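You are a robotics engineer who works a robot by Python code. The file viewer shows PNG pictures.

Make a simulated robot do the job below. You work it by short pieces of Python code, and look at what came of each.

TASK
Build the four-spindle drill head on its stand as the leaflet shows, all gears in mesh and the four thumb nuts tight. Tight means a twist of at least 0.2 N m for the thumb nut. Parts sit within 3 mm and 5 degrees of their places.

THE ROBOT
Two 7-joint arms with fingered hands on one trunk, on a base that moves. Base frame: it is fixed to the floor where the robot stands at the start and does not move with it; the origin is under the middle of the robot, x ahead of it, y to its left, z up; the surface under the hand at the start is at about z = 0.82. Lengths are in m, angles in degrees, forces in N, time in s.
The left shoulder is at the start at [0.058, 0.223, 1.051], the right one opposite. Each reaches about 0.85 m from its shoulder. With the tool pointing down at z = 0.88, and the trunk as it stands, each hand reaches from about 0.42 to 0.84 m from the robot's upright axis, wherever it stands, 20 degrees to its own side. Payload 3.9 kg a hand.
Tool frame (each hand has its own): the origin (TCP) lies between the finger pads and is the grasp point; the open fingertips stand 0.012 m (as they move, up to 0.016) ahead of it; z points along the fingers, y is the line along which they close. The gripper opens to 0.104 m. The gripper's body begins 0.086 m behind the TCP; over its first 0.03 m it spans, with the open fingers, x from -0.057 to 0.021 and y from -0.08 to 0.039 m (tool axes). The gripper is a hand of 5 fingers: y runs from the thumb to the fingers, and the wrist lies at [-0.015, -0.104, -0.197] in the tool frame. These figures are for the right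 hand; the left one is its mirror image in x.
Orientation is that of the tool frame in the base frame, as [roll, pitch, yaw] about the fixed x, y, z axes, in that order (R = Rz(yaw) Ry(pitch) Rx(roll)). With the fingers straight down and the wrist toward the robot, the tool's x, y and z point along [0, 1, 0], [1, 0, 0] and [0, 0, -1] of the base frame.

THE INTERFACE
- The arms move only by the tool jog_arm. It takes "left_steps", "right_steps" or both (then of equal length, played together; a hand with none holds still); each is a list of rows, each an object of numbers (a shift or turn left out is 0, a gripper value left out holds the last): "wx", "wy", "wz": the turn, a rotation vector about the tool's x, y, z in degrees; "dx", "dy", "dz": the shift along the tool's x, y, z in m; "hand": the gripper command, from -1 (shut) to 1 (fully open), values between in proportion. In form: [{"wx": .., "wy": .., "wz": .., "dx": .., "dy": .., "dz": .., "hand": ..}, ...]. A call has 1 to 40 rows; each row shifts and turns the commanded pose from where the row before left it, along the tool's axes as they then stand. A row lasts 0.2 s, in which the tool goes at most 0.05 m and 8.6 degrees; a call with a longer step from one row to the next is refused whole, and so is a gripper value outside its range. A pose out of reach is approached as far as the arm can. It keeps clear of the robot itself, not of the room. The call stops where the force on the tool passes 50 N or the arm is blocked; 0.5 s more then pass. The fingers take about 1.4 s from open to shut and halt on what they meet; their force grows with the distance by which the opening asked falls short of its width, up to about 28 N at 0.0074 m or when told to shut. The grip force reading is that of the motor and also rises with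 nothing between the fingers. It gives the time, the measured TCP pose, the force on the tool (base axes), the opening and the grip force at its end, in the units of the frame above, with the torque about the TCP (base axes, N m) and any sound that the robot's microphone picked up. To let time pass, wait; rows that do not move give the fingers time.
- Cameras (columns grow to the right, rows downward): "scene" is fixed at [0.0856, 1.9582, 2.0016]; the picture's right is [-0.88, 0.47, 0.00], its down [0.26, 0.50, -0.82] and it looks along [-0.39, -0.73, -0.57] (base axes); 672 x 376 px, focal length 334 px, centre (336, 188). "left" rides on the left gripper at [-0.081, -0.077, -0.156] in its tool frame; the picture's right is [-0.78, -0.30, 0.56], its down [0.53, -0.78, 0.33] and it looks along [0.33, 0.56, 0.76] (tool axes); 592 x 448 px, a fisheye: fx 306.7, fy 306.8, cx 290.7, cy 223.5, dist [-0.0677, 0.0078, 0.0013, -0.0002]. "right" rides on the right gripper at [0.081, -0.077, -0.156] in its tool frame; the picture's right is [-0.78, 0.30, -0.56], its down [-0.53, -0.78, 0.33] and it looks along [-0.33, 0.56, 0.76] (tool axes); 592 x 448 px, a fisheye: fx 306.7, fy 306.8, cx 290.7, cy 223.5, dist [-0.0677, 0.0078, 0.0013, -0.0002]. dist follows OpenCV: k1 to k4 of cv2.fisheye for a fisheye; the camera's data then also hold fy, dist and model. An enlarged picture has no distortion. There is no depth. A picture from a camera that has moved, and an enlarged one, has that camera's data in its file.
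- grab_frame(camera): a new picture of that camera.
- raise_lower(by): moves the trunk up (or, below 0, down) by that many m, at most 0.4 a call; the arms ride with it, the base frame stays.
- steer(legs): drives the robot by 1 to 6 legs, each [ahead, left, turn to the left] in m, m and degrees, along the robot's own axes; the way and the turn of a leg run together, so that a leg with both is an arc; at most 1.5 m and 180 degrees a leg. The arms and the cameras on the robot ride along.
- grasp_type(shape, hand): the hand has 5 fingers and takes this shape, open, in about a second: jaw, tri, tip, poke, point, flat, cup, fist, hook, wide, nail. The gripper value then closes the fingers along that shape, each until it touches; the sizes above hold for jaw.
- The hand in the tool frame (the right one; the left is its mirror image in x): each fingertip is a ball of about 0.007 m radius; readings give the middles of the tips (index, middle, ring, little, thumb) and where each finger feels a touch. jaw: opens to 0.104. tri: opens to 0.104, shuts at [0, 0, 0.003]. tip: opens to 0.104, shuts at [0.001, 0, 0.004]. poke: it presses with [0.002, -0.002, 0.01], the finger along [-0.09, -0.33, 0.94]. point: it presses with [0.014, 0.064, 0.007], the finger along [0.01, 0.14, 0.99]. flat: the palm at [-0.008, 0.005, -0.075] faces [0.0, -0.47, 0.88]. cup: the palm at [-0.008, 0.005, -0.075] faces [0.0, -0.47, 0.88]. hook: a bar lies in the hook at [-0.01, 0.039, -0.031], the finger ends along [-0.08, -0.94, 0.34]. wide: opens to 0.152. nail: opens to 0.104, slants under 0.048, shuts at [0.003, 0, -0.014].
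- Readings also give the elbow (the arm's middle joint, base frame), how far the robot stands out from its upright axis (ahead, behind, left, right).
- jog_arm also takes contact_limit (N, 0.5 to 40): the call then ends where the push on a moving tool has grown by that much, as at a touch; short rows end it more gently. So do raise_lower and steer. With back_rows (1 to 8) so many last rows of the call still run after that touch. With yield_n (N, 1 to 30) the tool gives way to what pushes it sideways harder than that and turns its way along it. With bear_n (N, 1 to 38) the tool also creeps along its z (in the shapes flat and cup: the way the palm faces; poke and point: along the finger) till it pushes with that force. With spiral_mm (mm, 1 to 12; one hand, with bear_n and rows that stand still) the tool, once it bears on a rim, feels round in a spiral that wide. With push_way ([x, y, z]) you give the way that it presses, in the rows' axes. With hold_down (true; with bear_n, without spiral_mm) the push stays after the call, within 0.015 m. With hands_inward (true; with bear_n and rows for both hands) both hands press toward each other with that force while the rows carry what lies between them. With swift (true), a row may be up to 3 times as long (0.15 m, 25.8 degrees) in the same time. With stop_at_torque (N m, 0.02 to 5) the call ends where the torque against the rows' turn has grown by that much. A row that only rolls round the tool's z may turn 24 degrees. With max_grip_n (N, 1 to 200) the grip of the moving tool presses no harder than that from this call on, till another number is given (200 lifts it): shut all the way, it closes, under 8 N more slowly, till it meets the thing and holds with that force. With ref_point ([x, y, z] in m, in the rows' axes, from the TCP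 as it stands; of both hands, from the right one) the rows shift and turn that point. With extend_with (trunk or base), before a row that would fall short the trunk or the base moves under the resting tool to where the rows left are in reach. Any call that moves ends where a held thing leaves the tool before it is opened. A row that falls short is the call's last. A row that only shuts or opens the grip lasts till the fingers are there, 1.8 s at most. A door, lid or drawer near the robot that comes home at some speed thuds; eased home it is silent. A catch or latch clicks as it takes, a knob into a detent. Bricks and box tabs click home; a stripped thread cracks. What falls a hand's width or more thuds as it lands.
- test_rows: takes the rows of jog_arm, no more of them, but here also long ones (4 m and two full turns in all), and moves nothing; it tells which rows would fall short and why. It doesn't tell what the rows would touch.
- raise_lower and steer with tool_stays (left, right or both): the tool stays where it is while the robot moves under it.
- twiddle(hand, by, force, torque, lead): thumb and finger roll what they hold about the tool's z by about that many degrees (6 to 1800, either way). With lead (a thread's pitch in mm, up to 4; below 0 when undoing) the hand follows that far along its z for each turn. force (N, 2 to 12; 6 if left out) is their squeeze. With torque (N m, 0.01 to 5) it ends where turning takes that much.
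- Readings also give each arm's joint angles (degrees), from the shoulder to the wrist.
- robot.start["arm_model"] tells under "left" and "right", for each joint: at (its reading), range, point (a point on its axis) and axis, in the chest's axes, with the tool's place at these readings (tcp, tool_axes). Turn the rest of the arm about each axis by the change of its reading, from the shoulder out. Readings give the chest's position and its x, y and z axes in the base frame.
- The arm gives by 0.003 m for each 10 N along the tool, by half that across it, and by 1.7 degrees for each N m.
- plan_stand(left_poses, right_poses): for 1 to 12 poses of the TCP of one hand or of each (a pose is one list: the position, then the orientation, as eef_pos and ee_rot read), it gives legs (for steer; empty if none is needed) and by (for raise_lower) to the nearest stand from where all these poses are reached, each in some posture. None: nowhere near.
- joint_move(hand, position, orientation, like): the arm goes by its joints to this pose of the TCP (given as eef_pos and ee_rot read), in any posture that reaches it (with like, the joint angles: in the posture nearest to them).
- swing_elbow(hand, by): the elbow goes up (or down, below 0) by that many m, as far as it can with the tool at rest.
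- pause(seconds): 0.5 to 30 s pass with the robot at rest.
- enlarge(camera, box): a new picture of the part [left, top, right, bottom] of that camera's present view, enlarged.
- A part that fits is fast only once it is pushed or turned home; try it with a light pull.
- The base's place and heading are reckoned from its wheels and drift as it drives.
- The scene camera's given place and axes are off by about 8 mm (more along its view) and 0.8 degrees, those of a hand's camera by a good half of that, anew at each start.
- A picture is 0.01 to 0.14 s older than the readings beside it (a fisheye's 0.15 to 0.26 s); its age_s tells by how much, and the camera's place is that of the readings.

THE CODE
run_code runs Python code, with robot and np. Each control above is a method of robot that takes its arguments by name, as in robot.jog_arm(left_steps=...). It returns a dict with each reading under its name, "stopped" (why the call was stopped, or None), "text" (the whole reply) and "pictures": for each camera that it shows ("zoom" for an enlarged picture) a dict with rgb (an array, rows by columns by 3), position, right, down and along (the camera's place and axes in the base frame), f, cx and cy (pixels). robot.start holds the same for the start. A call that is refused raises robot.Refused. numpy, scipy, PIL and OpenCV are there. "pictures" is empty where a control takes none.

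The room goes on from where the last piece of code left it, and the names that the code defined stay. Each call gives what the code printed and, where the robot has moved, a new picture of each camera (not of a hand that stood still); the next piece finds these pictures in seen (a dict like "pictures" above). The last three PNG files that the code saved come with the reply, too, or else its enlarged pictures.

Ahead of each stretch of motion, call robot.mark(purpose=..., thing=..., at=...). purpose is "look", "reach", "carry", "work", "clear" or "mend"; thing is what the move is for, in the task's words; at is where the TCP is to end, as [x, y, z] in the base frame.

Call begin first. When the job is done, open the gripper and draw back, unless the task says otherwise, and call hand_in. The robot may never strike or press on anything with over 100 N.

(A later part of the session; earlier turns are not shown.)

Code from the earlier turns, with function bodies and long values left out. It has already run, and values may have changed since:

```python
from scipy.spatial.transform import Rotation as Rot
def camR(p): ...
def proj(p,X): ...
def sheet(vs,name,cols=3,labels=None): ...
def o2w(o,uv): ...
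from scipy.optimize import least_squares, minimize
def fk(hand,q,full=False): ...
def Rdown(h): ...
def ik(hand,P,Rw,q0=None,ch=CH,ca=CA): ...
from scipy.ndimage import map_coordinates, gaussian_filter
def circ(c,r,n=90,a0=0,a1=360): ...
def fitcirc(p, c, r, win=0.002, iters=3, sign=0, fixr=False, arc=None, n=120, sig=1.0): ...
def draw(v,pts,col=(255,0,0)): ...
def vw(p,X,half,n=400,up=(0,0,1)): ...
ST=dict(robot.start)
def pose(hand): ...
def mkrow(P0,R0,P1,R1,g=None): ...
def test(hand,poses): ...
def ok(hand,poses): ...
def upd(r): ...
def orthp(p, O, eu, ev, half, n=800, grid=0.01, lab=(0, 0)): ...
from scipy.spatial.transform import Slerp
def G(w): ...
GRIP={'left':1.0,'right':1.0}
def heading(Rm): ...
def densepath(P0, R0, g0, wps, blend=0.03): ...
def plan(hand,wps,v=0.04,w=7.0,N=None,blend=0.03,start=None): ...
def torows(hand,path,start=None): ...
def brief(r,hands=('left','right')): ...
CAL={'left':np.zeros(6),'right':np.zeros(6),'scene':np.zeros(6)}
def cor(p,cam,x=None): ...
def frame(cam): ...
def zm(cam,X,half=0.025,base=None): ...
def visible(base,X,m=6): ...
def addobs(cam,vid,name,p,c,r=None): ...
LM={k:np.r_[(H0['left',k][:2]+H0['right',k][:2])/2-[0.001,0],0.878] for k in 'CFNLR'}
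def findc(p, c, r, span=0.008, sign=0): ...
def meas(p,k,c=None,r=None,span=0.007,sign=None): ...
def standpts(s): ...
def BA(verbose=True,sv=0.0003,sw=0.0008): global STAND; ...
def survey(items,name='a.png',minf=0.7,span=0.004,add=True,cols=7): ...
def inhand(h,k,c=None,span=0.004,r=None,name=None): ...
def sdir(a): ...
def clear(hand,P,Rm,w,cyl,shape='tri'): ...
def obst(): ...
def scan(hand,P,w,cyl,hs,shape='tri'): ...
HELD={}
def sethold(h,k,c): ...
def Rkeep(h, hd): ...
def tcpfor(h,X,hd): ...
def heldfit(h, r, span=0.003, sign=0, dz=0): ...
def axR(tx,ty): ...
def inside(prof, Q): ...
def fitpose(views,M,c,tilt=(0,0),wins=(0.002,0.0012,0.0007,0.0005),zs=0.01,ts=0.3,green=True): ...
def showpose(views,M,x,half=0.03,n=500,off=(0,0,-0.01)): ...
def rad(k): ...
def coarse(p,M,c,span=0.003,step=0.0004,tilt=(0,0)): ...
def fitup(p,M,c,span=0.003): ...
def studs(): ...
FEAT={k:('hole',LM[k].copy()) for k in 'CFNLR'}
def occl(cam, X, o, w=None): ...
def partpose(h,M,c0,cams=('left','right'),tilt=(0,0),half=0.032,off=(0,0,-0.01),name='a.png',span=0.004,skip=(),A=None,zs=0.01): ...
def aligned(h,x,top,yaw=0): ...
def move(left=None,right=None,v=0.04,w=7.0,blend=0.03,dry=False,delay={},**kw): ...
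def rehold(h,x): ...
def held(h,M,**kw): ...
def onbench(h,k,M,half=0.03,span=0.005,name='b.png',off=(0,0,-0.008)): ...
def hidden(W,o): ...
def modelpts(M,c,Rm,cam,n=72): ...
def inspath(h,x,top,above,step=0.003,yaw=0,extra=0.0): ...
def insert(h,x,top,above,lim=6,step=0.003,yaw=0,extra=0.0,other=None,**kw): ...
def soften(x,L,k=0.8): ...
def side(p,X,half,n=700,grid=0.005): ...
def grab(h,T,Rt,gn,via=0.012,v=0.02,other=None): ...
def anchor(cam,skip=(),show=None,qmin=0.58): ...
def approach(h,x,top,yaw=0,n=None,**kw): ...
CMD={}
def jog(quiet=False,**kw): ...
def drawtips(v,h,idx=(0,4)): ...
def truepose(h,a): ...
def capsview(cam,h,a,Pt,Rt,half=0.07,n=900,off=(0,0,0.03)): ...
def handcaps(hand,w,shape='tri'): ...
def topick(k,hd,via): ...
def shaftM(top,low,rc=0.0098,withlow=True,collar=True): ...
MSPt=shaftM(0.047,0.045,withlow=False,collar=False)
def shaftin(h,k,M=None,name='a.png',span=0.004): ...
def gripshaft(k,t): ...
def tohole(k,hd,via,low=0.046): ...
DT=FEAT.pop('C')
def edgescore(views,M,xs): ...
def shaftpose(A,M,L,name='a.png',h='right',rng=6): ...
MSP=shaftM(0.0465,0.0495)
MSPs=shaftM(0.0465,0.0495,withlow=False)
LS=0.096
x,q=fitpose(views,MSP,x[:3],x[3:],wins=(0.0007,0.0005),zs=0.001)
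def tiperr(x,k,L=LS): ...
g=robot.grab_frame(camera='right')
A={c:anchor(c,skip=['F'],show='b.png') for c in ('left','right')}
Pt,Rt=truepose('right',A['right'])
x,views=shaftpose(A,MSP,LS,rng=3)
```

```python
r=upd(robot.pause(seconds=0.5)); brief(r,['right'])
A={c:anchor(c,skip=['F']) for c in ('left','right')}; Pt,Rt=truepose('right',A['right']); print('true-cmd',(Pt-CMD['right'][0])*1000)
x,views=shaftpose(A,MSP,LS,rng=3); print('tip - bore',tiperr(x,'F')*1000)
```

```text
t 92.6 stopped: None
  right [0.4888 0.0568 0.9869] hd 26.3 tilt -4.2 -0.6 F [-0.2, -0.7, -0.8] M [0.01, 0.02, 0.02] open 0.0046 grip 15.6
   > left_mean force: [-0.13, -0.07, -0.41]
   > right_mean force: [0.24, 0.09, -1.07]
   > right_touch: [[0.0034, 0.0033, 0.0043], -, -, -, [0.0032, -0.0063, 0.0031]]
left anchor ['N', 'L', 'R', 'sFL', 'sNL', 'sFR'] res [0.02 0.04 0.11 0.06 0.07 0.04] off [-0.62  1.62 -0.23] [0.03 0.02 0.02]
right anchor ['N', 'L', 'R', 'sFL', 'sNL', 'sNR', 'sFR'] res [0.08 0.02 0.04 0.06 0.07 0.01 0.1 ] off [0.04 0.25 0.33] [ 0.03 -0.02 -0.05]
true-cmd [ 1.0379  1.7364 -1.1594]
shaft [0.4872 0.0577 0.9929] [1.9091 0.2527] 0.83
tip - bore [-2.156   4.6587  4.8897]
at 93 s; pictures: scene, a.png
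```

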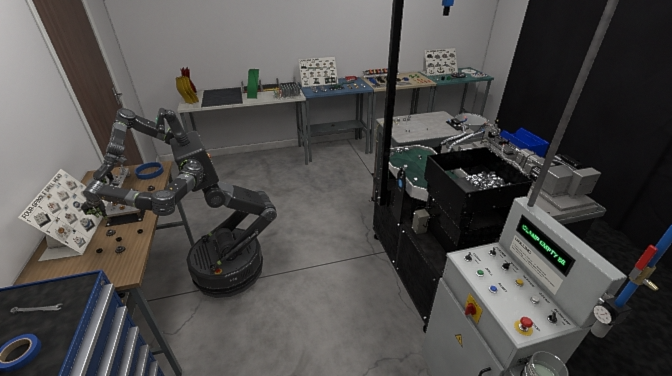

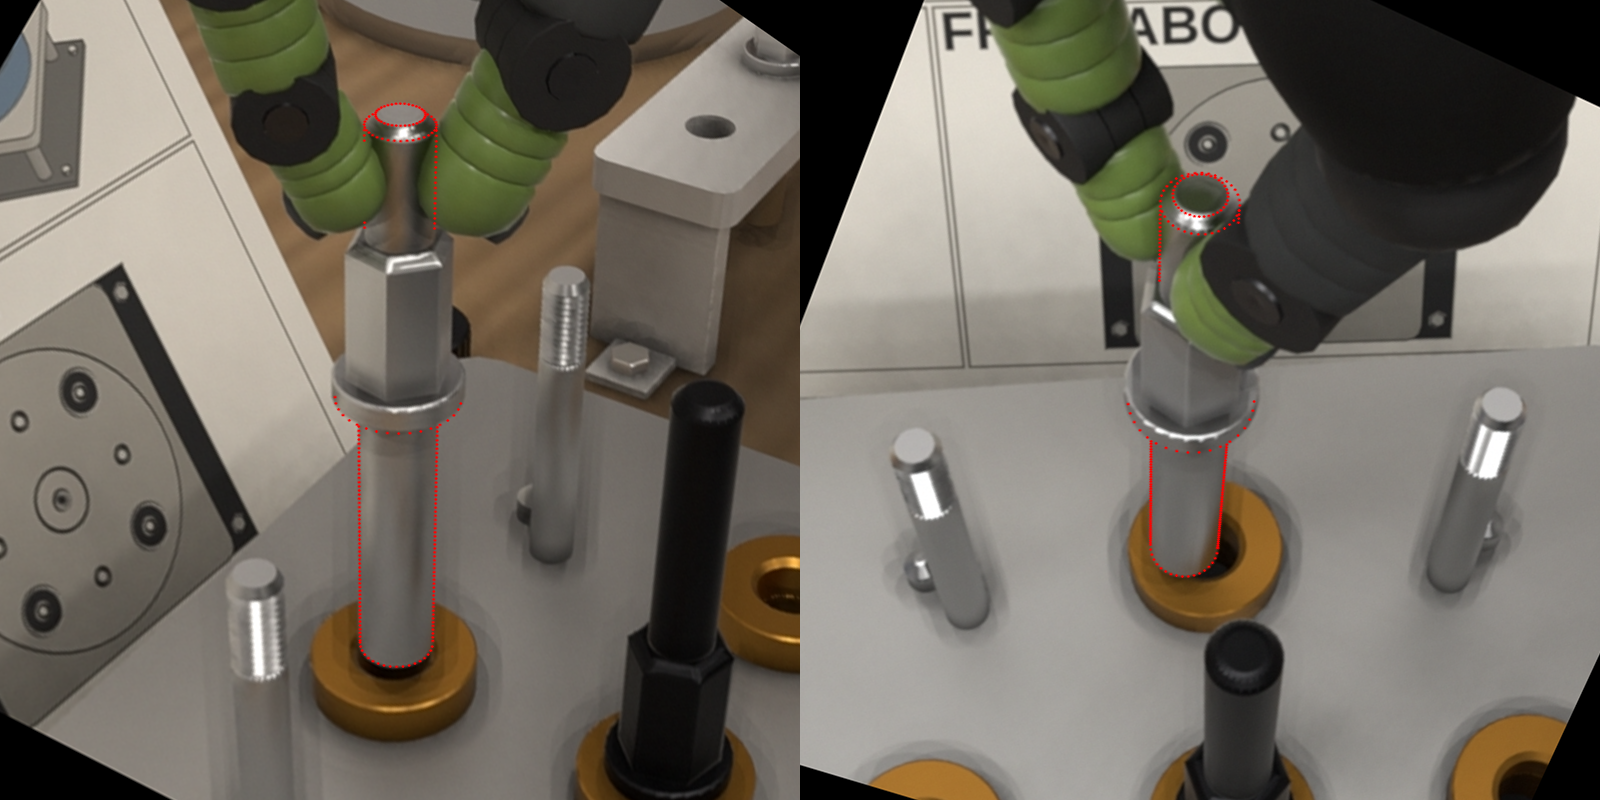

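```python
print(ST['right_fingertips'])
def settle():
    return upd(robot.pause(seconds=0.5))
def approach(h,x,top,yaw=0,n=None,**kw):
    Pt,Rt=aligned(h,x,top,yaw); P,Rm=pose(h)
    n=n or int(max(2,np.ceil(np.linalg.norm(Pt-P)/0.006),np.ceil(np.degrees(Rot.from_matrix(Rm.T@Rt).magnitude())/4)))
    sl=Slerp([0,1],Rot.from_matrix([Rm,Rt])); path=[]
    for s in np.arange(1,n+1)/n:
        e=1-(1-s)**2; path.append((np.r_[(P+(Pt-P)*e)[:2],(P+(Pt-P)*s)[2]],sl(e).as_matrix(),GRIP[h]))
    r=jog(**{h+'_steps':torows(h,path)},quiet=True,**kw); print('approach',r['stopped']); r=settle(); brief(r,[h]); return r
approach('right',soften(x,LS,0.5),FEAT['F'][1]+[0,0,LS+0.004],n=2,max_grip_n=8)
A={c:anchor(c,skip=['F']) for c in ('left','right')}; Pt,Rt=truepose('right',A['right']); print('true-cmd',(Pt-CMD['right'][0])*1000)
x,views=shaftpose(A,MSP,LS,rng=5); print('tip - bore',tiperr(x,'F')*1000); print(ST['right_fingertips'])
```

```text
[[0.0026, 0.007, 0.004], [-0.0079, -0.0019, -0.0577], [-0.0249, -0.005, -0.0654], [-0.0382, -0.0056, -0.0699], [0.0037, -0.0109, 0.0036]]
    right meas-cmd mm [ 0.1  1.3 -0.9] deg [-0.2  0.1  0.2]
approach None
t 94.7 stopped: None
  right [0.4899 0.0528 0.9861] hd 26.3 tilt -4.1 -1.6 F [0.5, 0.5, -0.7] M [-0.02, 0.02, -0.01] open 0.0039 grip 8.1
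   > left_mean force: [0.26, -0.37, -0.09]
   > right_mean force: [-0.11, -0.1, -0.71]
   > right_touch: [[0.0015, 0.0044, 0.0044], -, -, -, [0.001, -0.0064, 0.0027]]
left anchor ['N', 'L', 'R', 'sFL', 'sNL', 'sFR'] res [0.01 0.04 0.11 0.06 0.08 0.04] off [-0.56  1.55 -0.25] [0.03 0.02 0.02]
right anchor ['N', 'L', 'R', 'sFL', 'sNL', 'sNR', 'sFR'] res [0.03 0.01 0.1  0.06 0.09 0.01 0.11] off [ 0.09 -0.19  0.38] [ 0.03 -0.01 -0.06]
true-cmd [ 0.4258  1.2332 -0.9799]
shaft [0.4894 0.0522 0.9916] [ 0.0262 -0.9043] 0.79
tip - bore [ 1.9191 -3.946   3.6161]
[[0.0011, 0.008, 0.004], [-0.0079, -0.0019, -0.0577], [-0.0249, -0.005, -0.0654], [-0.0382, -0.0056, -0.0699], [0.0033, -0.0113, 0.0027]]
at 95 s; pictures: scene, right, a.png
```

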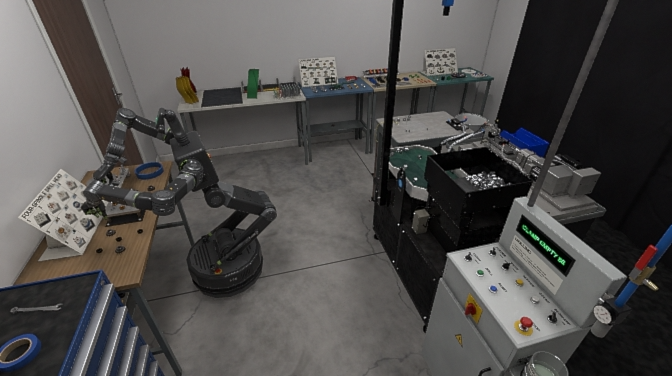

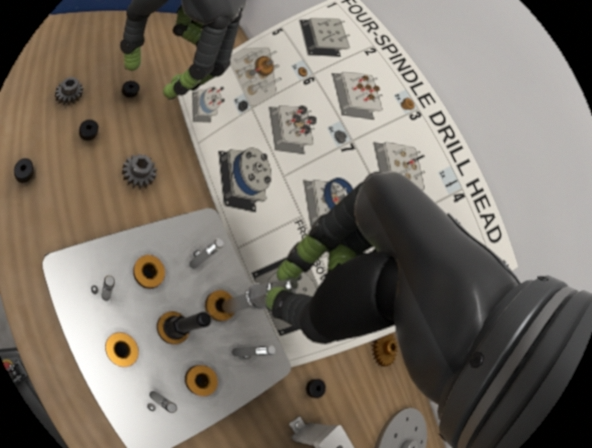

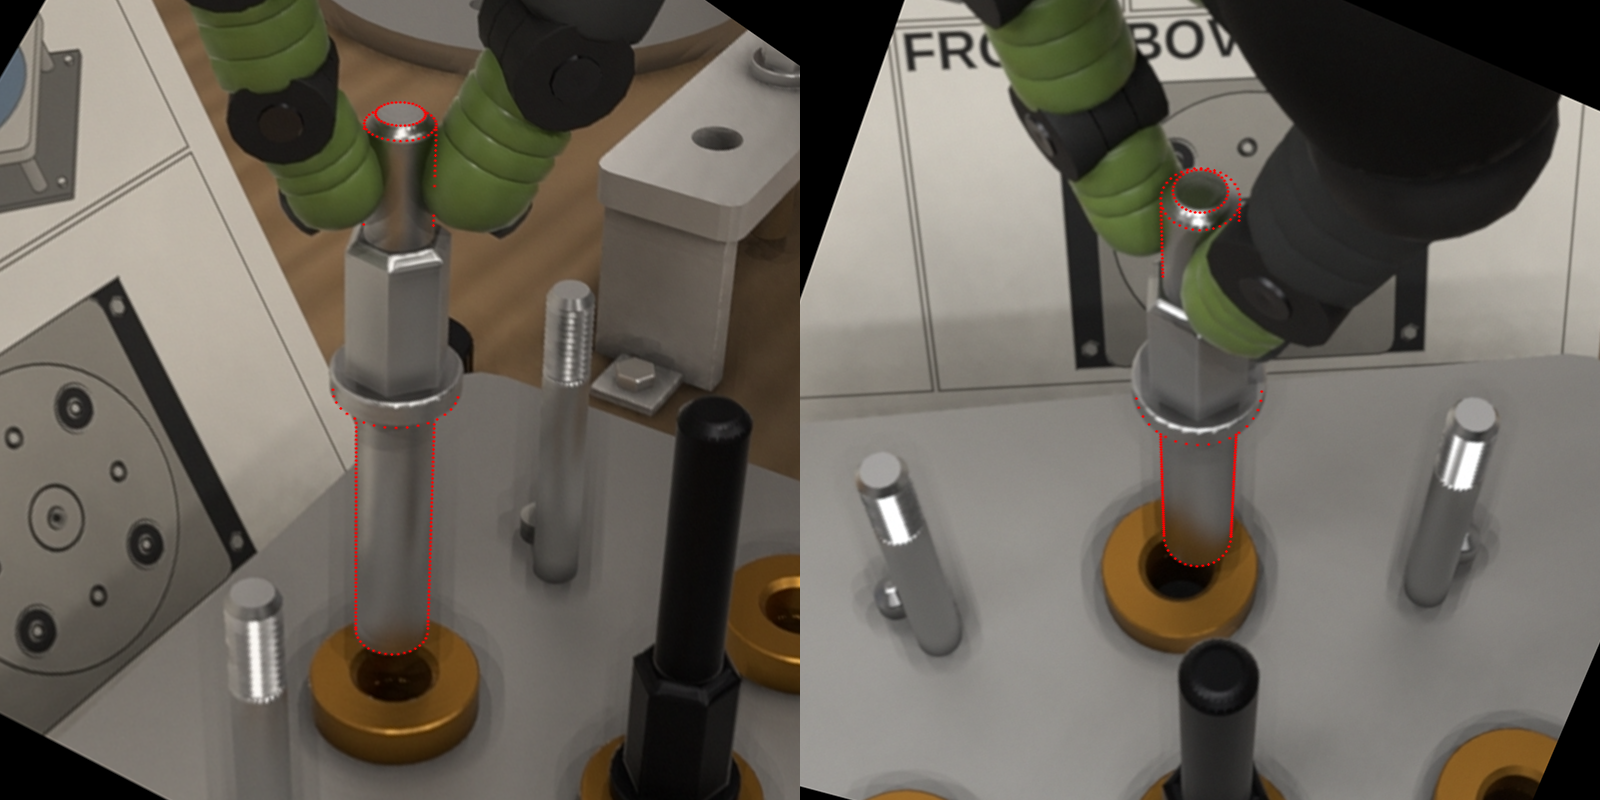

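```python
def slidein(h,x,k,L,seat,lim=3,hold=0.003,tk=0.0):
    # put the tip over the bore (keeping the lean, less tk of it), then go down; top ends `hold` over its seat
    y=soften(x,L,tk); bore=FEAT[k][1]; tip=x[:3]+axR(*x[3:])@[0,0,-L]; hgt=tip[2]-bore[2]
    Pa,Ra=aligned(h,y,bore+[0,0,L+max(hgt-0.001,0.0025)]); P,Rm=pose(h); sl=Slerp([0,1],Rot.from_matrix([Rm,Ra])); g=GRIP[h]
    path=[(P+(Pa-P)*0.7,sl(0.7).as_matrix(),g),(Pa,Ra,g)]
    lean=(x[:3]-y[:3])*[1,1,0]; D=max(hgt-0.001,0.0025)+L-seat-hold; d=0
    while d<D-1e-6:
        d=min(D,d+(0.003 if d<0.008 else 0.005)); path.append((Pa-[0,0,d]-lean*np.clip((d-0.008)/0.02,0,1),Ra,g))
    r=jog(**{h+'_steps':torows(h,path)},contact_limit=lim); print('to go mm',(pose(h)[0]-path[-1][0])*1000); return r
robot.mark(purpose='carry',thing='spindle',at=(FEAT['F'][1]+[0,0,0.044]).tolist())
r=slidein('right',x,'F',LS,0.0465,lim=4)
A={c:anchor(c,skip=['F']) for c in ('left','right')}
x,views=shaftpose(A,MSPs,0.06,rng=5); print('top - seat',(x[:3]-FEAT['F'][1]-[0,0,0.0465])*1000)
```

```text
t 97.7 stopped: None
  right [0.4903 0.0567 0.9366] hd 26.3 tilt -4.0 -1.6 F [0.4, -0.2, -1.3] M [-0.02, 0.01, 0.0] open 0.0046 grip 8.5
   > right_touch: [[-0.0001, 0.0039, 0.0036], -, -, -, [-0.0004, -0.0069, 0.0033]]
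   > right joints allow a turn about the tool's z of: [140.0, -40.0]
    right meas-cmd mm [ 0.8  1.  -0.2] deg [-0.3  0.2  0.1]
to go mm [ 0.804  -0.0898  0.6161]
left anchor ['N', 'L', 'R', 'sFL', 'sNL'] res [0.06 0.11 0.12 0.15 0.11] off [-0.64  1.75 -1.04] [ 0.    0.05 -0.03]
right anchor ['N', 'L', 'R', 'sFL', 'sNL', 'sNR'] res [0.03 0.21 0.1  0.06 0.04 0.02] off [ 1.37 -1.11 -0.75] [ 0.01 -0.01  0.01]
shaft [0.4909 0.0558 0.9428] [0.3949 1.9079] 0.82
top - seat [ 1.9752 -0.4065  4.2338]
at 98 s; pictures: scene, right, a.png
```

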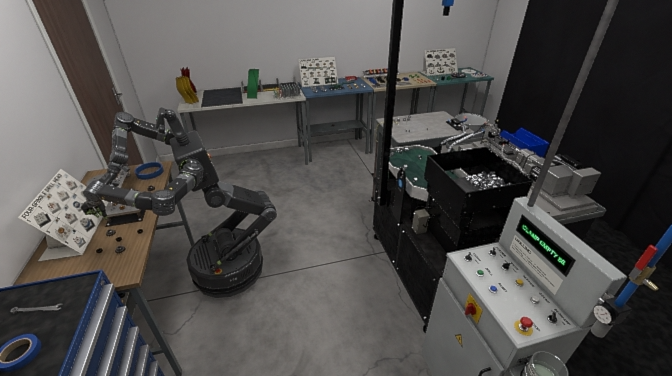

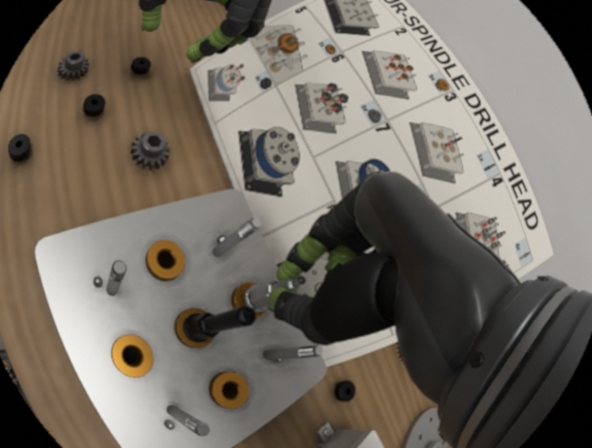

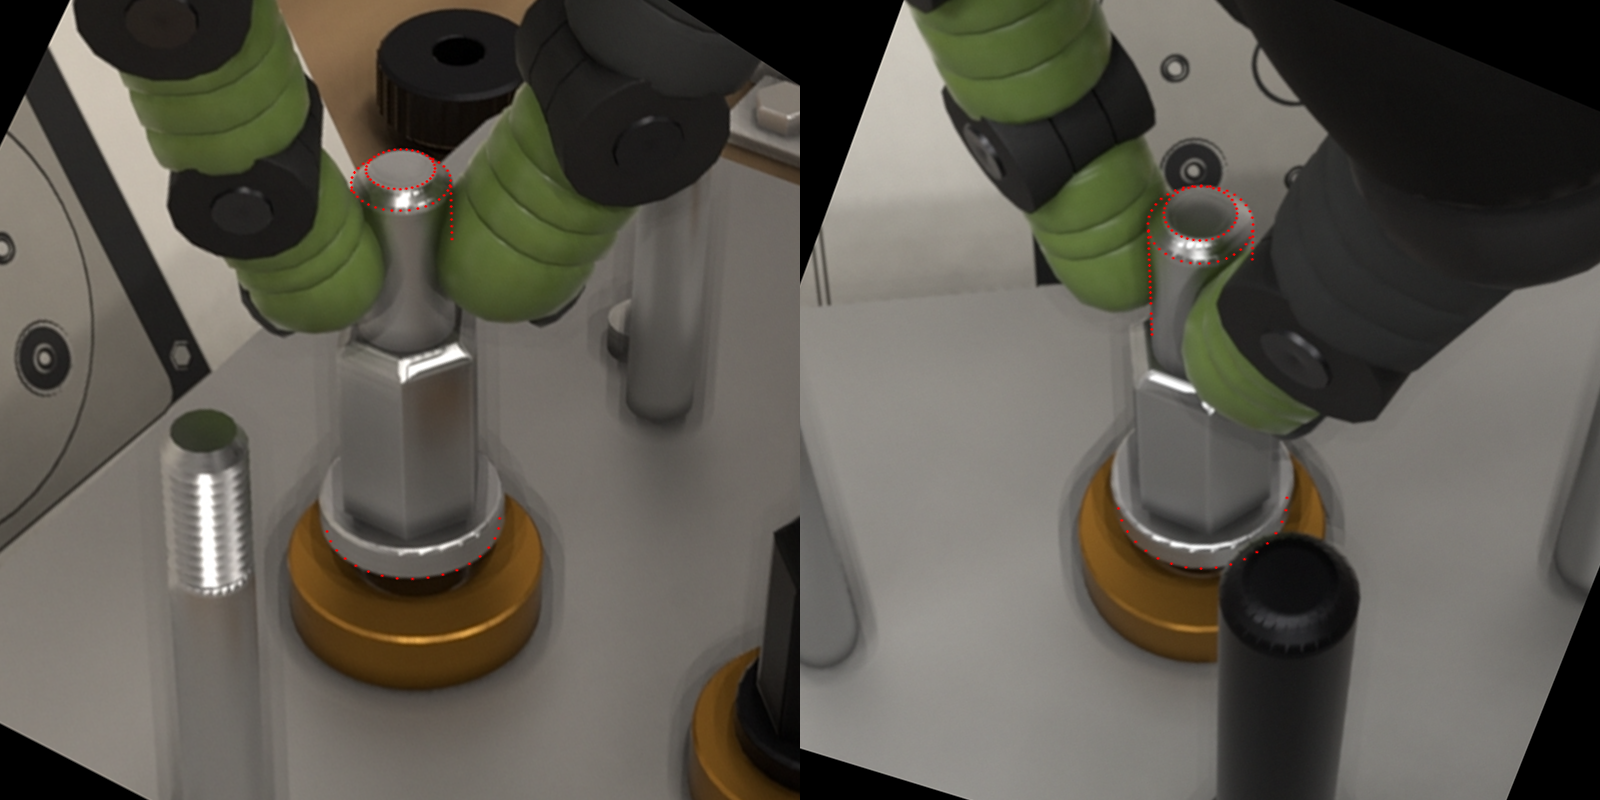

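```python
def release(thing,h='right',w=0.019,dz=0.0):
    robot.mark(purpose='clear',thing=thing,at=pose(h)[0].tolist())
    return jog(**{h+'_steps':([dict(dz=dz)] if dz else [])+[dict(hand=G(w))]},quiet=True)
def topick(k,hd,via):
    TR=LM[k]+[0,0,-0.0045]-Rdown(hd)@[0.0006,-0.001,0]
    robot.mark(purpose='reach',thing='spindle',at=TR.tolist())
    r=move(right=via+[(TR+[0,0,0.05],Rdown(hd),G(0.026)),(TR,)],blend=0.03); assert not r['stopped']; settle()
    return shaftin('right',k,name='b.png')
def gripshaft(k,t):
    robot.mark(purpose='reach',thing='spindle',at=LM[k].tolist())
    r=jog(right_steps=[dict(dx=float(t[0]-0.0008),dy=float(t[1]+0.001),dz=float(t[2]+0.0045)),dict(dx=0.0),dict(hand=-1.0)],max_grip_n=8)
    x,t=shaftin('right',k,name='c.png'); P,Rm=pose('right'); HELD['right']=dict(k=k,t=t,Rg=Rm.copy(),hd=heading(Rm))
    assert r['right_opening']>0.002 and r['right_gripper_force']>3
def tohole(k,hd,via):
    PR,_=pose('right'); T=tcpfor('right',FEAT[k][1]+[0,0,LS+0.009],hd)
    robot.mark(purpose='carry',thing='spindle',at=T.tolist())
    r=move(right=[(PR+[0,0,0.11],)]+via+[((T[0],T[1],1.068),Rkeep('right',hd)),(T,)],blend=0.03); assert not r['stopped']; settle()
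    A={c:anchor(c,skip=[k]) for c in ('left','right')}; Pt,Rt=truepose('right',A['right']); print('true-cmd',(Pt-CMD['right'][0])*1000)
    x,views=shaftpose(A,MSP,LS); print('tip - bore',tiperr(x,k)*1000); return x
BORE={k:FEAT[k][1].copy() for k in 'FNLR'}; BORE['C']=DT[1]-[0,0,0.073]
release('spindle',dz=0.002); FEAT['F']=(MSPt,BORE['F']+[0,0,0.0465]); SPF=FEAT.pop('F')
PR,_=pose('right')
x,t=topick('rk1',25,[((PR[0],PR[1],0.995),Rdown(26))])
gripshaft('rk1',t)
x=tohole('L',44,[((0.46,-0.10,1.072),Rkeep('right',33))])
```

```text
right meas-cmd mm [ 1.7  0.6 -1.1] deg [-0.2  0.1  0.1]
t 103.0 stopped: None
  right [ 0.4738 -0.2112  0.9182] hd 24.8 tilt -0.3 0.2 F [0.3, 0.9, -0.6] M [0.02, 0.01, 0.02] open 0.0229 grip 0.0
   > right joints allow a turn about the tool's z of: [330.0, -10.0]
    right meas-cmd mm [0.9 2.  1.6] deg [ 0.1 -0.1 -0.1]
rk1 [ 0.4735 -0.2137  0.921 ] q 0.83 top in tool mm [-1.853  -0.9258 -3.0114]
t 105.6 stopped: None
  right [ 0.4746 -0.2149  0.9169] hd 24.8 tilt -0.3 0.2 F [0.5, 1.5, -0.4] M [0.0, -0.02, 0.04] open 0.0042 grip 8.0
   > left_mean force: [-0.03, 0.02, -0.01]
   > right_mean force: [-0.09, 0.09, 0.04]
   > right_touch: [[0.001, 0.0037, 0.0043], -, -, -, [-0.0001, -0.0064, 0.003]]
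   > right joints allow a turn about the tool's z of: [330.0, -10.0]
    right meas-cmd mm [0.5 0.6 1.8] deg [ 0.1 -0.1 -0.1]
rk1 [ 0.4731 -0.2143  0.921 ] q 0.83 top in tool mm [ 1.1646 -1.1324 -4.1019]
t 109.1 stopped: None
  right [0.4524 0.1171 0.9894] hd 43.8 tilt 0.0 0.0 F [0.6, -0.2, -0.7] M [-0.02, -0.02, 0.02] open 0.0042 grip 8.5
   > right_touch: [[0.0005, 0.0027, 0.0035], -, -, -, [-0.0001, -0.0061, 0.0028]]
   > right joints allow a turn about the tool's z of: [70.0, -30.0]
    right meas-cmd mm [-0.1  1.7 -1.2] deg [-0.3 -0.  -0.3]
left anchor ['N', 'R', 'sFL', 'sNL', 'sFR'] res [0.04 0.11 0.06 0.08 0.04] off [-0.54  1.33 -0.48] [0.03 0.02 0.01]
right anchor ['N', 'R', 'sFL', 'sNL', 'sNR', 'sFR'] res [0.18 0.2  0.47 0.1  0.08 0.35] off [ 0.02  1.17 -0.27] [ 0.02 -0.02 -0.06]
true-cmd [-0.2864 -0.0687 -0.0122]
shaft [0.4508 0.1174 0.9962] [-0.7832  0.7471] 0.84
tip - bore [-2.1161  0.1034  8.236 ]
at 110 s; pictures: scene, right, b.png, c.png, a.png
```

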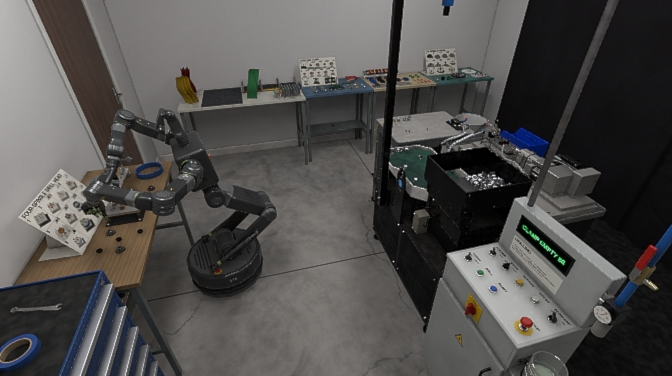

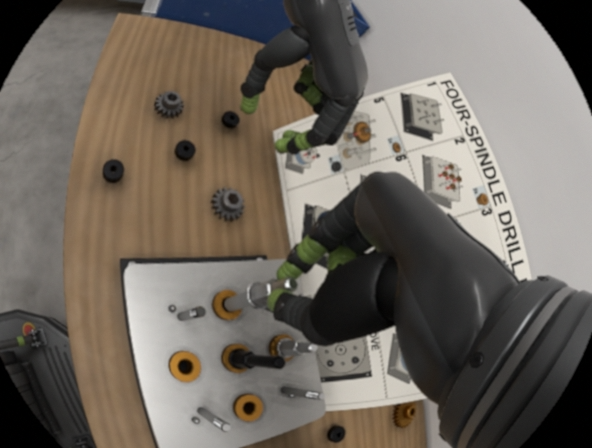

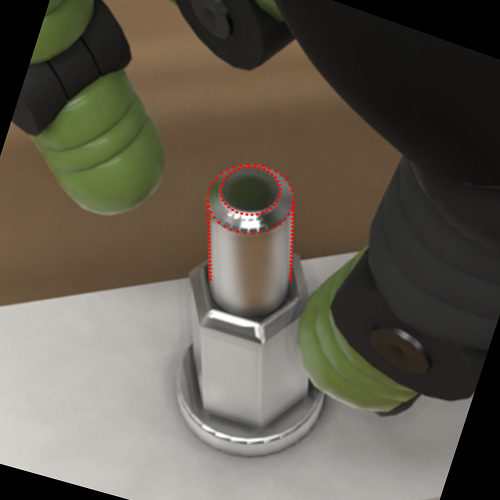

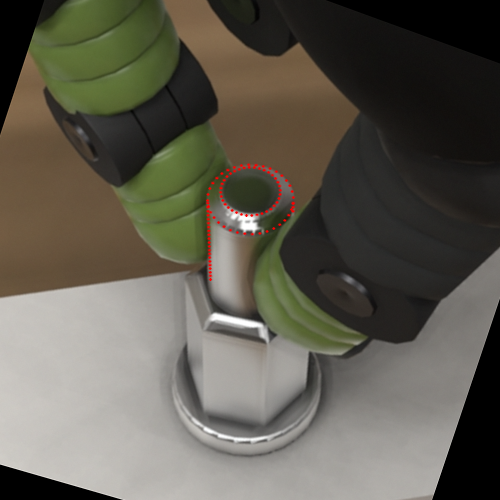

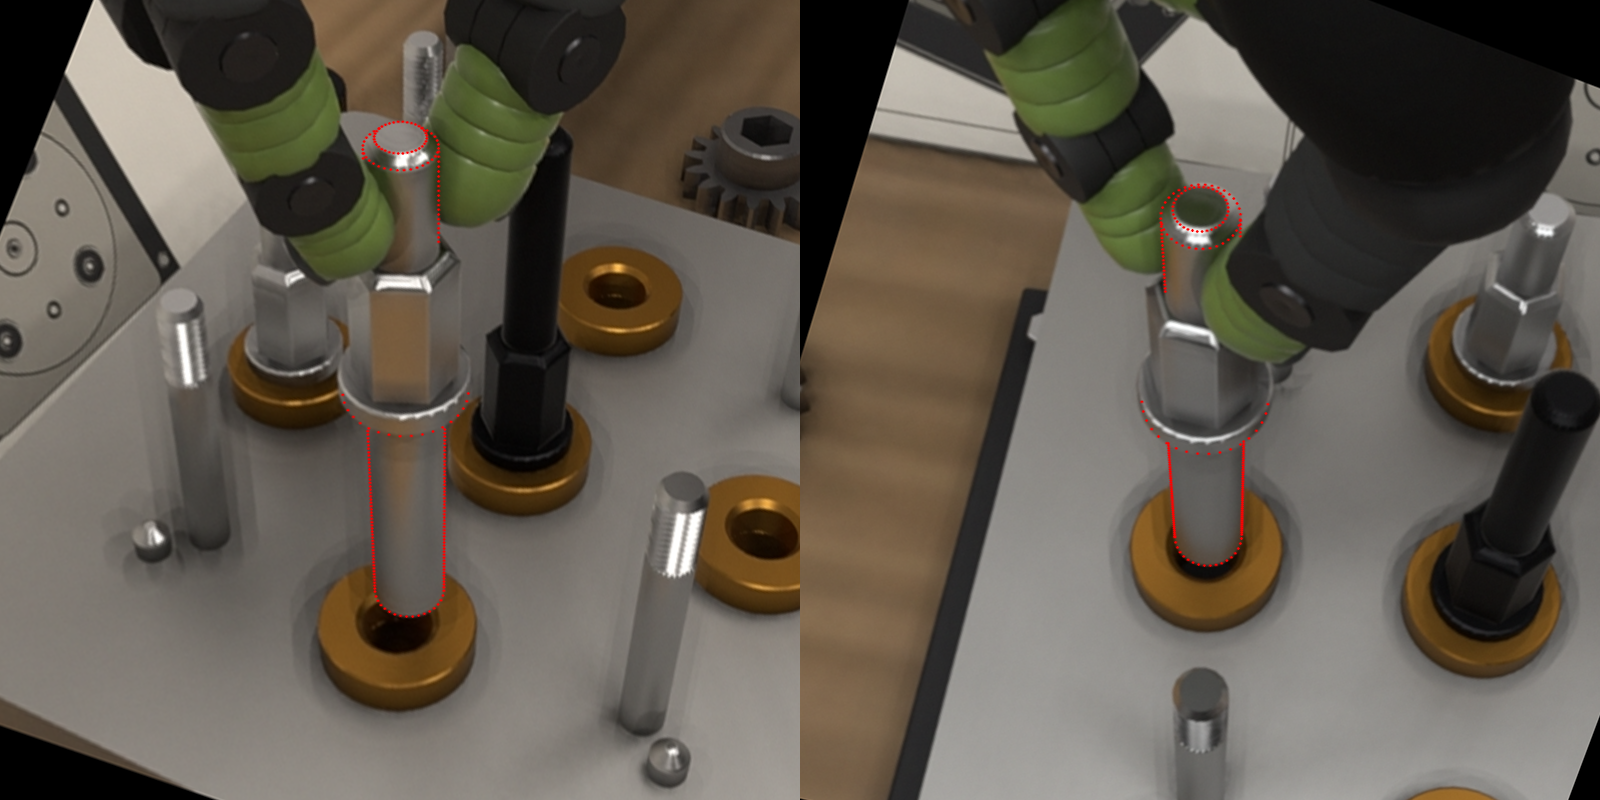

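```python
A={c:anchor(c,skip=['L']) for c in ('left','right')}
def standing(k,H,M,A,name='b.png',n=700):
    top=BORE[k]+[0,0,H]; views=[cor(zm(c,top-[0,0,H/2],H/2+0.014),c,A[c]) for c in A]
    g=np.arange(-0.002,0.00201,0.0005); xs=np.stack(np.meshgrid(g,g,np.arange(-0.002,0.008,0.0005),[0],[0]),-1).reshape(-1,5)+np.r_[top,0,0]
    y=xs[edgescore(views,M,xs).argmax()]; y,q=fitpose(views,M,y[:3],wins=(0.0007,0.0005),zs=0.002,ts=0.01); print(k,'top - seat',(y[:3]-top)*1000,np.degrees(y[3:]),round(q,2))
    sheet(showpose(views,M,y,H/2+0.014,n,(0,0,-H/2)),name,2); return y
y=standing('F',0.0465,MSPs,A)
```

```text
left anchor ['N', 'R', 'sFL', 'sNL', 'sFR'] res [0.03 0.11 0.06 0.08 0.04] off [-0.55  1.32 -0.47] [0.03 0.02 0.01]
right anchor ['N', 'R', 'sFL', 'sNL', 'sNR', 'sFR'] res [0.18 0.19 0.38 0.1  0.08 0.34] off [ 0.01  1.17 -0.25] [ 0.02 -0.02 -0.06]
F top - seat [0.795  0.2539 4.4522] [0.4316 0.1533] 0.74
at 110 s; pictures: b.png
```

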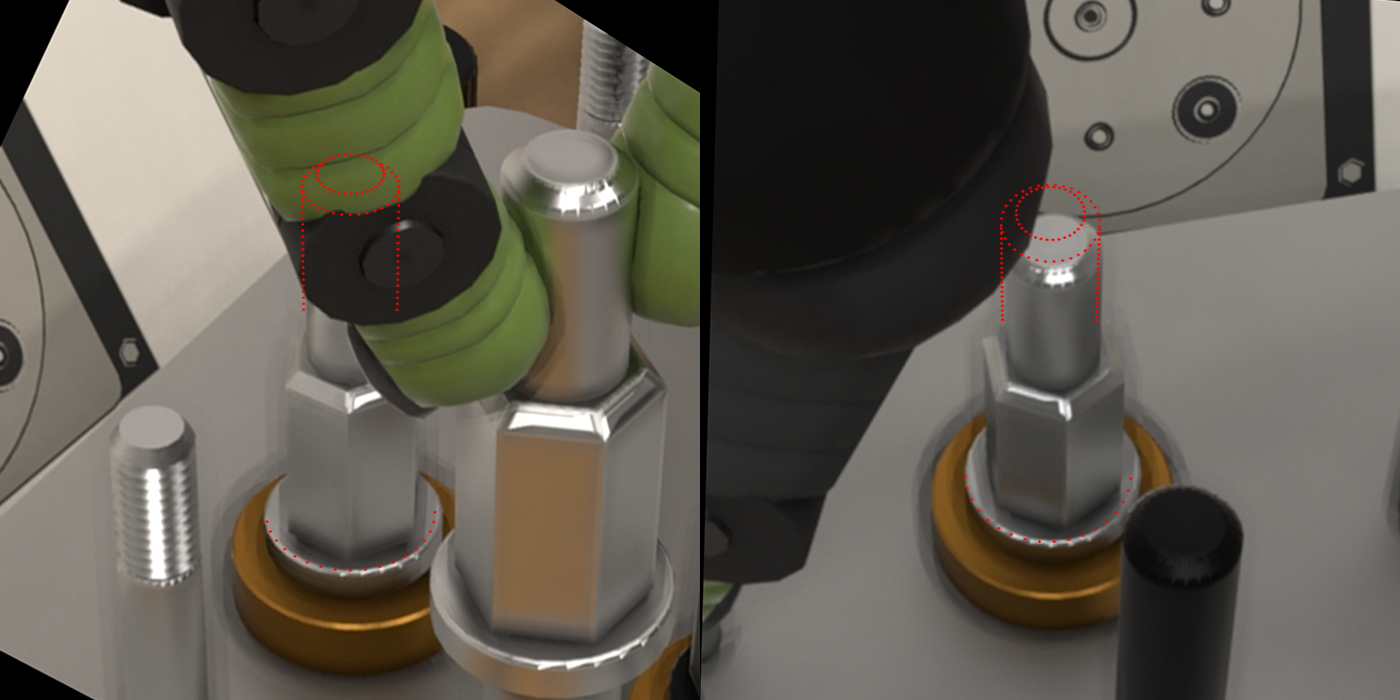

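```python
robot.mark(purpose='carry',thing='spindle',at=(FEAT['L'][1]+[0,0,0.044]).tolist())
r=slidein('right',x,'L',LS,0.0465,lim=4,tk=0.5)
def topcheck(k):
    A={c:anchor(c,skip=[k]) for c in ('left','right')}
    x,views=shaftpose(A,MSPs,0.06,rng=4,name='b.png'); e=x[:3]-BORE[k]-[0,0,0.0465]; print('top - seat',e*1000); return e
e=topcheck('L')
```

```text
t 113.6 stopped: None
  right [0.454  0.1159 0.9352] hd 44.3 tilt -0.6 0.2 F [-0.7, -0.2, -0.8] M [-0.01, 0.0, 0.0] open 0.0042 grip 8.0
   > right_touch: [[0.0002, 0.0028, 0.0043], -, -, -, [-0.0001, -0.0057, 0.0033]]
   > right joints allow a turn about the tool's z of: [70.0, -30.0]
    right meas-cmd mm [ 0.7  1.7 -0.7] deg [-0.1  0.   0.2]
to go mm [ 0.5001  0.7783 -0.8831]
left anchor ['N', 'sNL', 'sFR'] res [0.55 0.16 0.44] off [-3.64  5.33 -4.07] [-0.51  0.11 -0.04]
right anchor ['N', 'R', 'sNL', 'sFR'] res [0.05 0.14 0.08 0.09] off [0.79 0.26 1.23] [ 0.02 -0.01 -0.03]
shaft [0.4541 0.1153 0.9426] [-1.221  0.356] 0.62
top - seat [ 2.4714 -0.6246  4.0588]
at 114 s; pictures: scene, right, b.png
```

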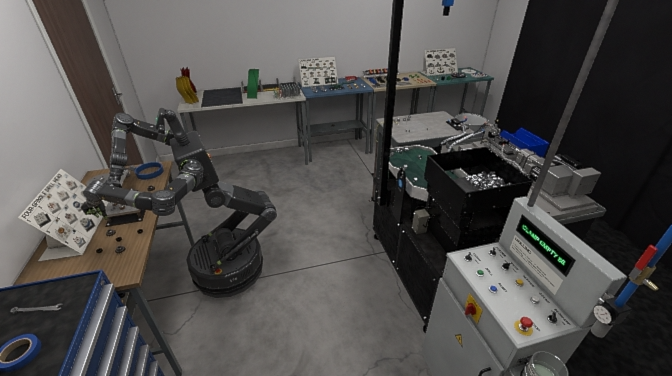

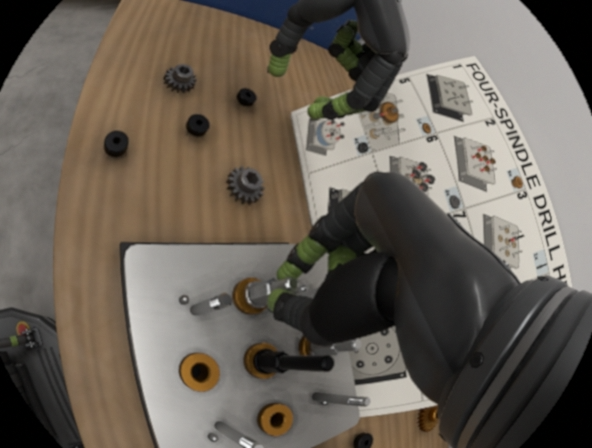

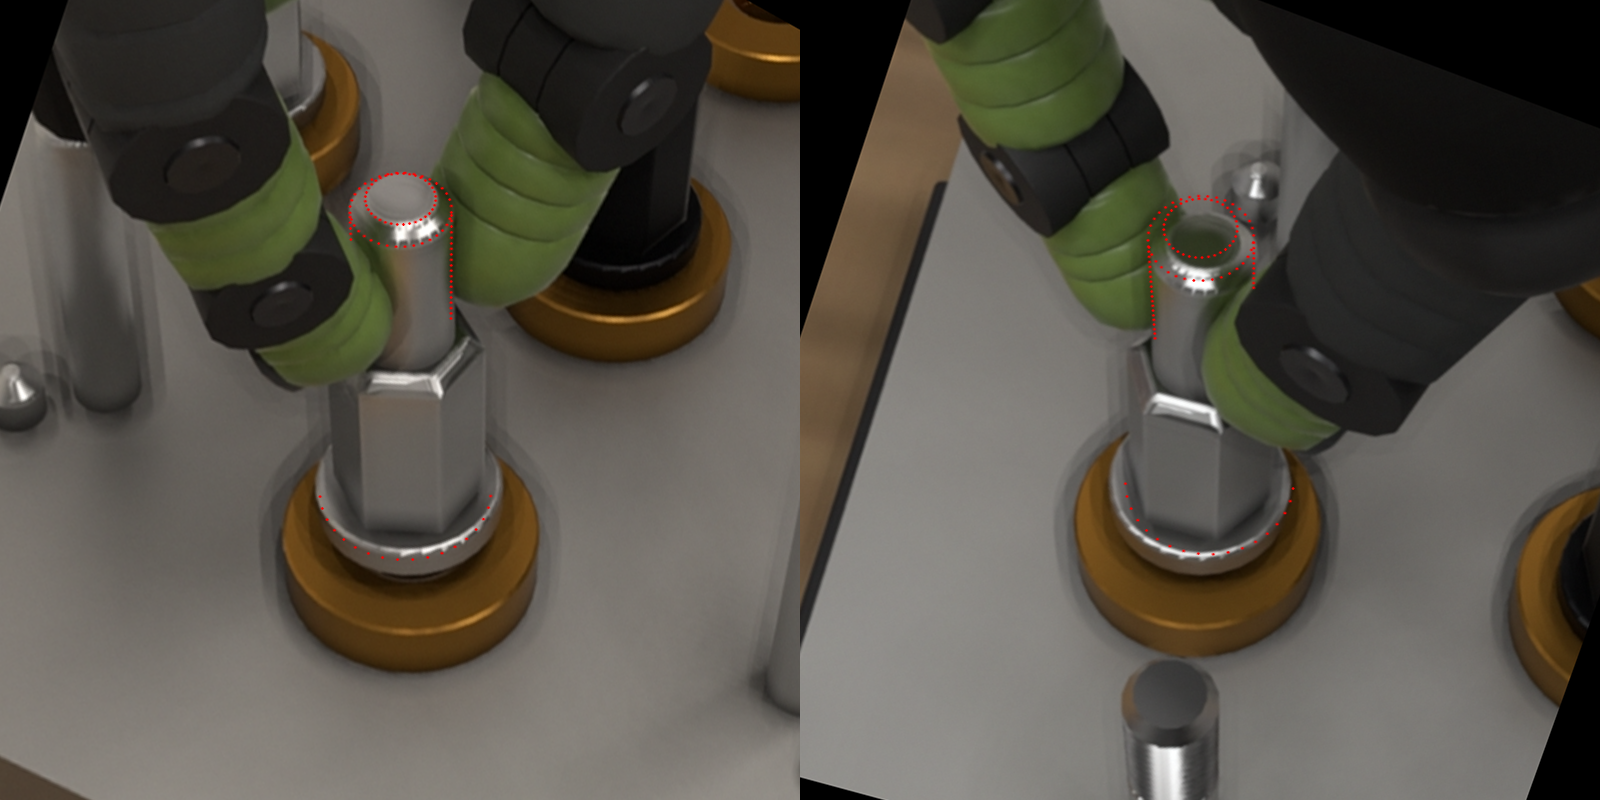

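```python
def anchor(cam,skip=(),show=None,qmin=0.58):
    b=frame(cam); obs=[]; tiles=[]; lb=[]
    for k,(M,X) in FEAT.items():
        if k in skip or not visible(b,X,14): continue
        rr=max(e[0] for e in M['circles'])
        if hidden(circ(X,rr+0.002,24),b['position']).mean()>0.3: continue
        hf=rr+0.008; p=zm(cam,X,hf,b); c,f=fitup(p,M,X); sg=0.00012 if k[0]=='s' else 0.0003
        if show: tiles+=showpose([p],M,np.r_[c,0,0],hf,200,(0,0,-0.002))
        lb.append('%s %.2f'%(k,f))
        if f>qmin: d=camR(p)@(c-p['position']); obs.append((k,X,d/np.linalg.norm(d),sg))
    if show and tiles: sheet(tiles,show,7,lb)
    def res(x,ob):
        q=cor(b,cam,CAL[cam]+x); Rc=camR(q); out=[]
        for k,X,d,sg in ob:
            v=Rc@(X-q['position']); out.append((v-d*np.linalg.norm(v))/sg)
        return out
    if not obs: print(cam,'no anchors'); return CAL[cam].copy()
    def solve(ob):
        s=least_squares(lambda x:np.r_[np.concatenate(res(x,ob)),x[:3]/0.001,x[3:]/0.001],np.zeros(6),x_scale=0.001); return s.x,2*s.cost
    import itertools
    best=None
    for pair in (itertools.combinations(obs,2) if len(obs)>2 else [obs]):
        x,c=solve(pair); e=np.array([np.linalg.norm(r) for r in res(x,obs)])
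        sc=np.minimum(e**2,9).sum()+((x/0.001)**2).sum()
        if best is None or sc<best[0]: best=(sc,[o for o,ee in zip(obs,e) if ee<3.5] or list(pair))
    obs=best[1]; x,c=solve(obs); e=np.array([np.linalg.norm(r)*o[3] for r,o in zip(res(x,obs),obs)])
    print(cam,'anchor',[o[0] for o in obs],'res',np.round(e*1000,2),'off',np.round(x[:3]*1000,2),np.round(np.degrees(x[3:]),2))
    return CAL[cam]+x
release('spindle',dz=0.001); FEAT.pop('L')
PR,_=pose('right'); LM['rk3']=np.array([0.4542,-0.2995,0.921]); LM['rk4']=np.array([0.4444,-0.3424,0.921])
x,t=topick('rk3',5,[((PR[0],PR[1],1.0),Rdown(44)),((0.45,-0.1,1.0),Rdown(25))])
gripshaft('rk3',t)
x=tohole('N',6,[((0.41,-0.12,1.072),Rkeep('right',6))])
```

```text
right meas-cmd mm [ 0.2 -0.7 -0.7] deg [-0.1  0.   0.2]
t 118.8 stopped: None
  right [ 0.4532 -0.3009  0.918 ] hd 4.5 tilt -0.0 0.1 F [-0.1, 0.6, 0.3] M [0.03, 0.0, -0.01] open 0.0269 grip 0.0
   > right joints allow a turn about the tool's z of: [320.0, -20.0]
    right meas-cmd mm [-0.2 -1.6  1.5] deg [ 0.   0.  -0.3]
rk3 [ 0.4562 -0.2996  0.921 ] q 0.71 top in tool mm [ 0.637   2.414  -3.9989]
t 122.2 stopped: None
  right [ 0.4563 -0.3003  0.9161] hd 4.5 tilt -0.0 0.1 F [-0.7, -1.0, 0.2] M [0.0, -0.03, 0.01] open 0.0087 grip 8.0
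   > left_mean force: [-0.02, 0.12, 0.06]
   > right_mean force: [-0.06, 0.02, -0.01]
   > right_touch: [[0.0004, 0.0054, 0.0028], -, -, -, [0.0001, -0.0057, 0.0035]]
   > right joints allow a turn about the tool's z of: [320.0, -20.0]
    right meas-cmd mm [-0.5 -1.2  0.1] deg [ 0.   0.  -0.3]
rk3 [ 0.4573 -0.3002  0.921 ] q 0.74 top in tool mm [ 0.0062  0.9989 -4.9   ]
t 126.4 stopped: None
  right [0.3895 0.0807 0.9919] hd 6.2 tilt 0.3 -0.1 F [0.4, 0.2, -1.7] M [0.03, 0.01, 0.0] open 0.0063 grip 8.1
   > right_touch: [[0.0009, 0.0067, 0.0044], -, -, -, [0.0001, -0.0032, 0.0031]]
   > right joints allow a turn about the tool's z of: [70.0, -70.0]
    right meas-cmd mm [ 0.4  1.6 -0.1] deg [-0.2  0.3 -0.1]
left anchor ['R', 'sFL', 'sFR'] res [0.09 0.06 0.03] off [-0.61  1.32  0.19] [ 0.01  0.   -0.  ]
right anchor ['sFL', 'sNL'] res [0.06 0.07] off [-0.45 -0.08 -0.29] [ 0.01 -0.   -0.02]
true-cmd [0.2682 2.6636 0.6215]
shaft [0.3914 0.0816 0.9978] [-0.4025  2.5463] 0.75
tip - bore [-4.3301  2.5738  9.8431]
at 127 s; pictures: scene, right, b.png, c.png, a.png
```

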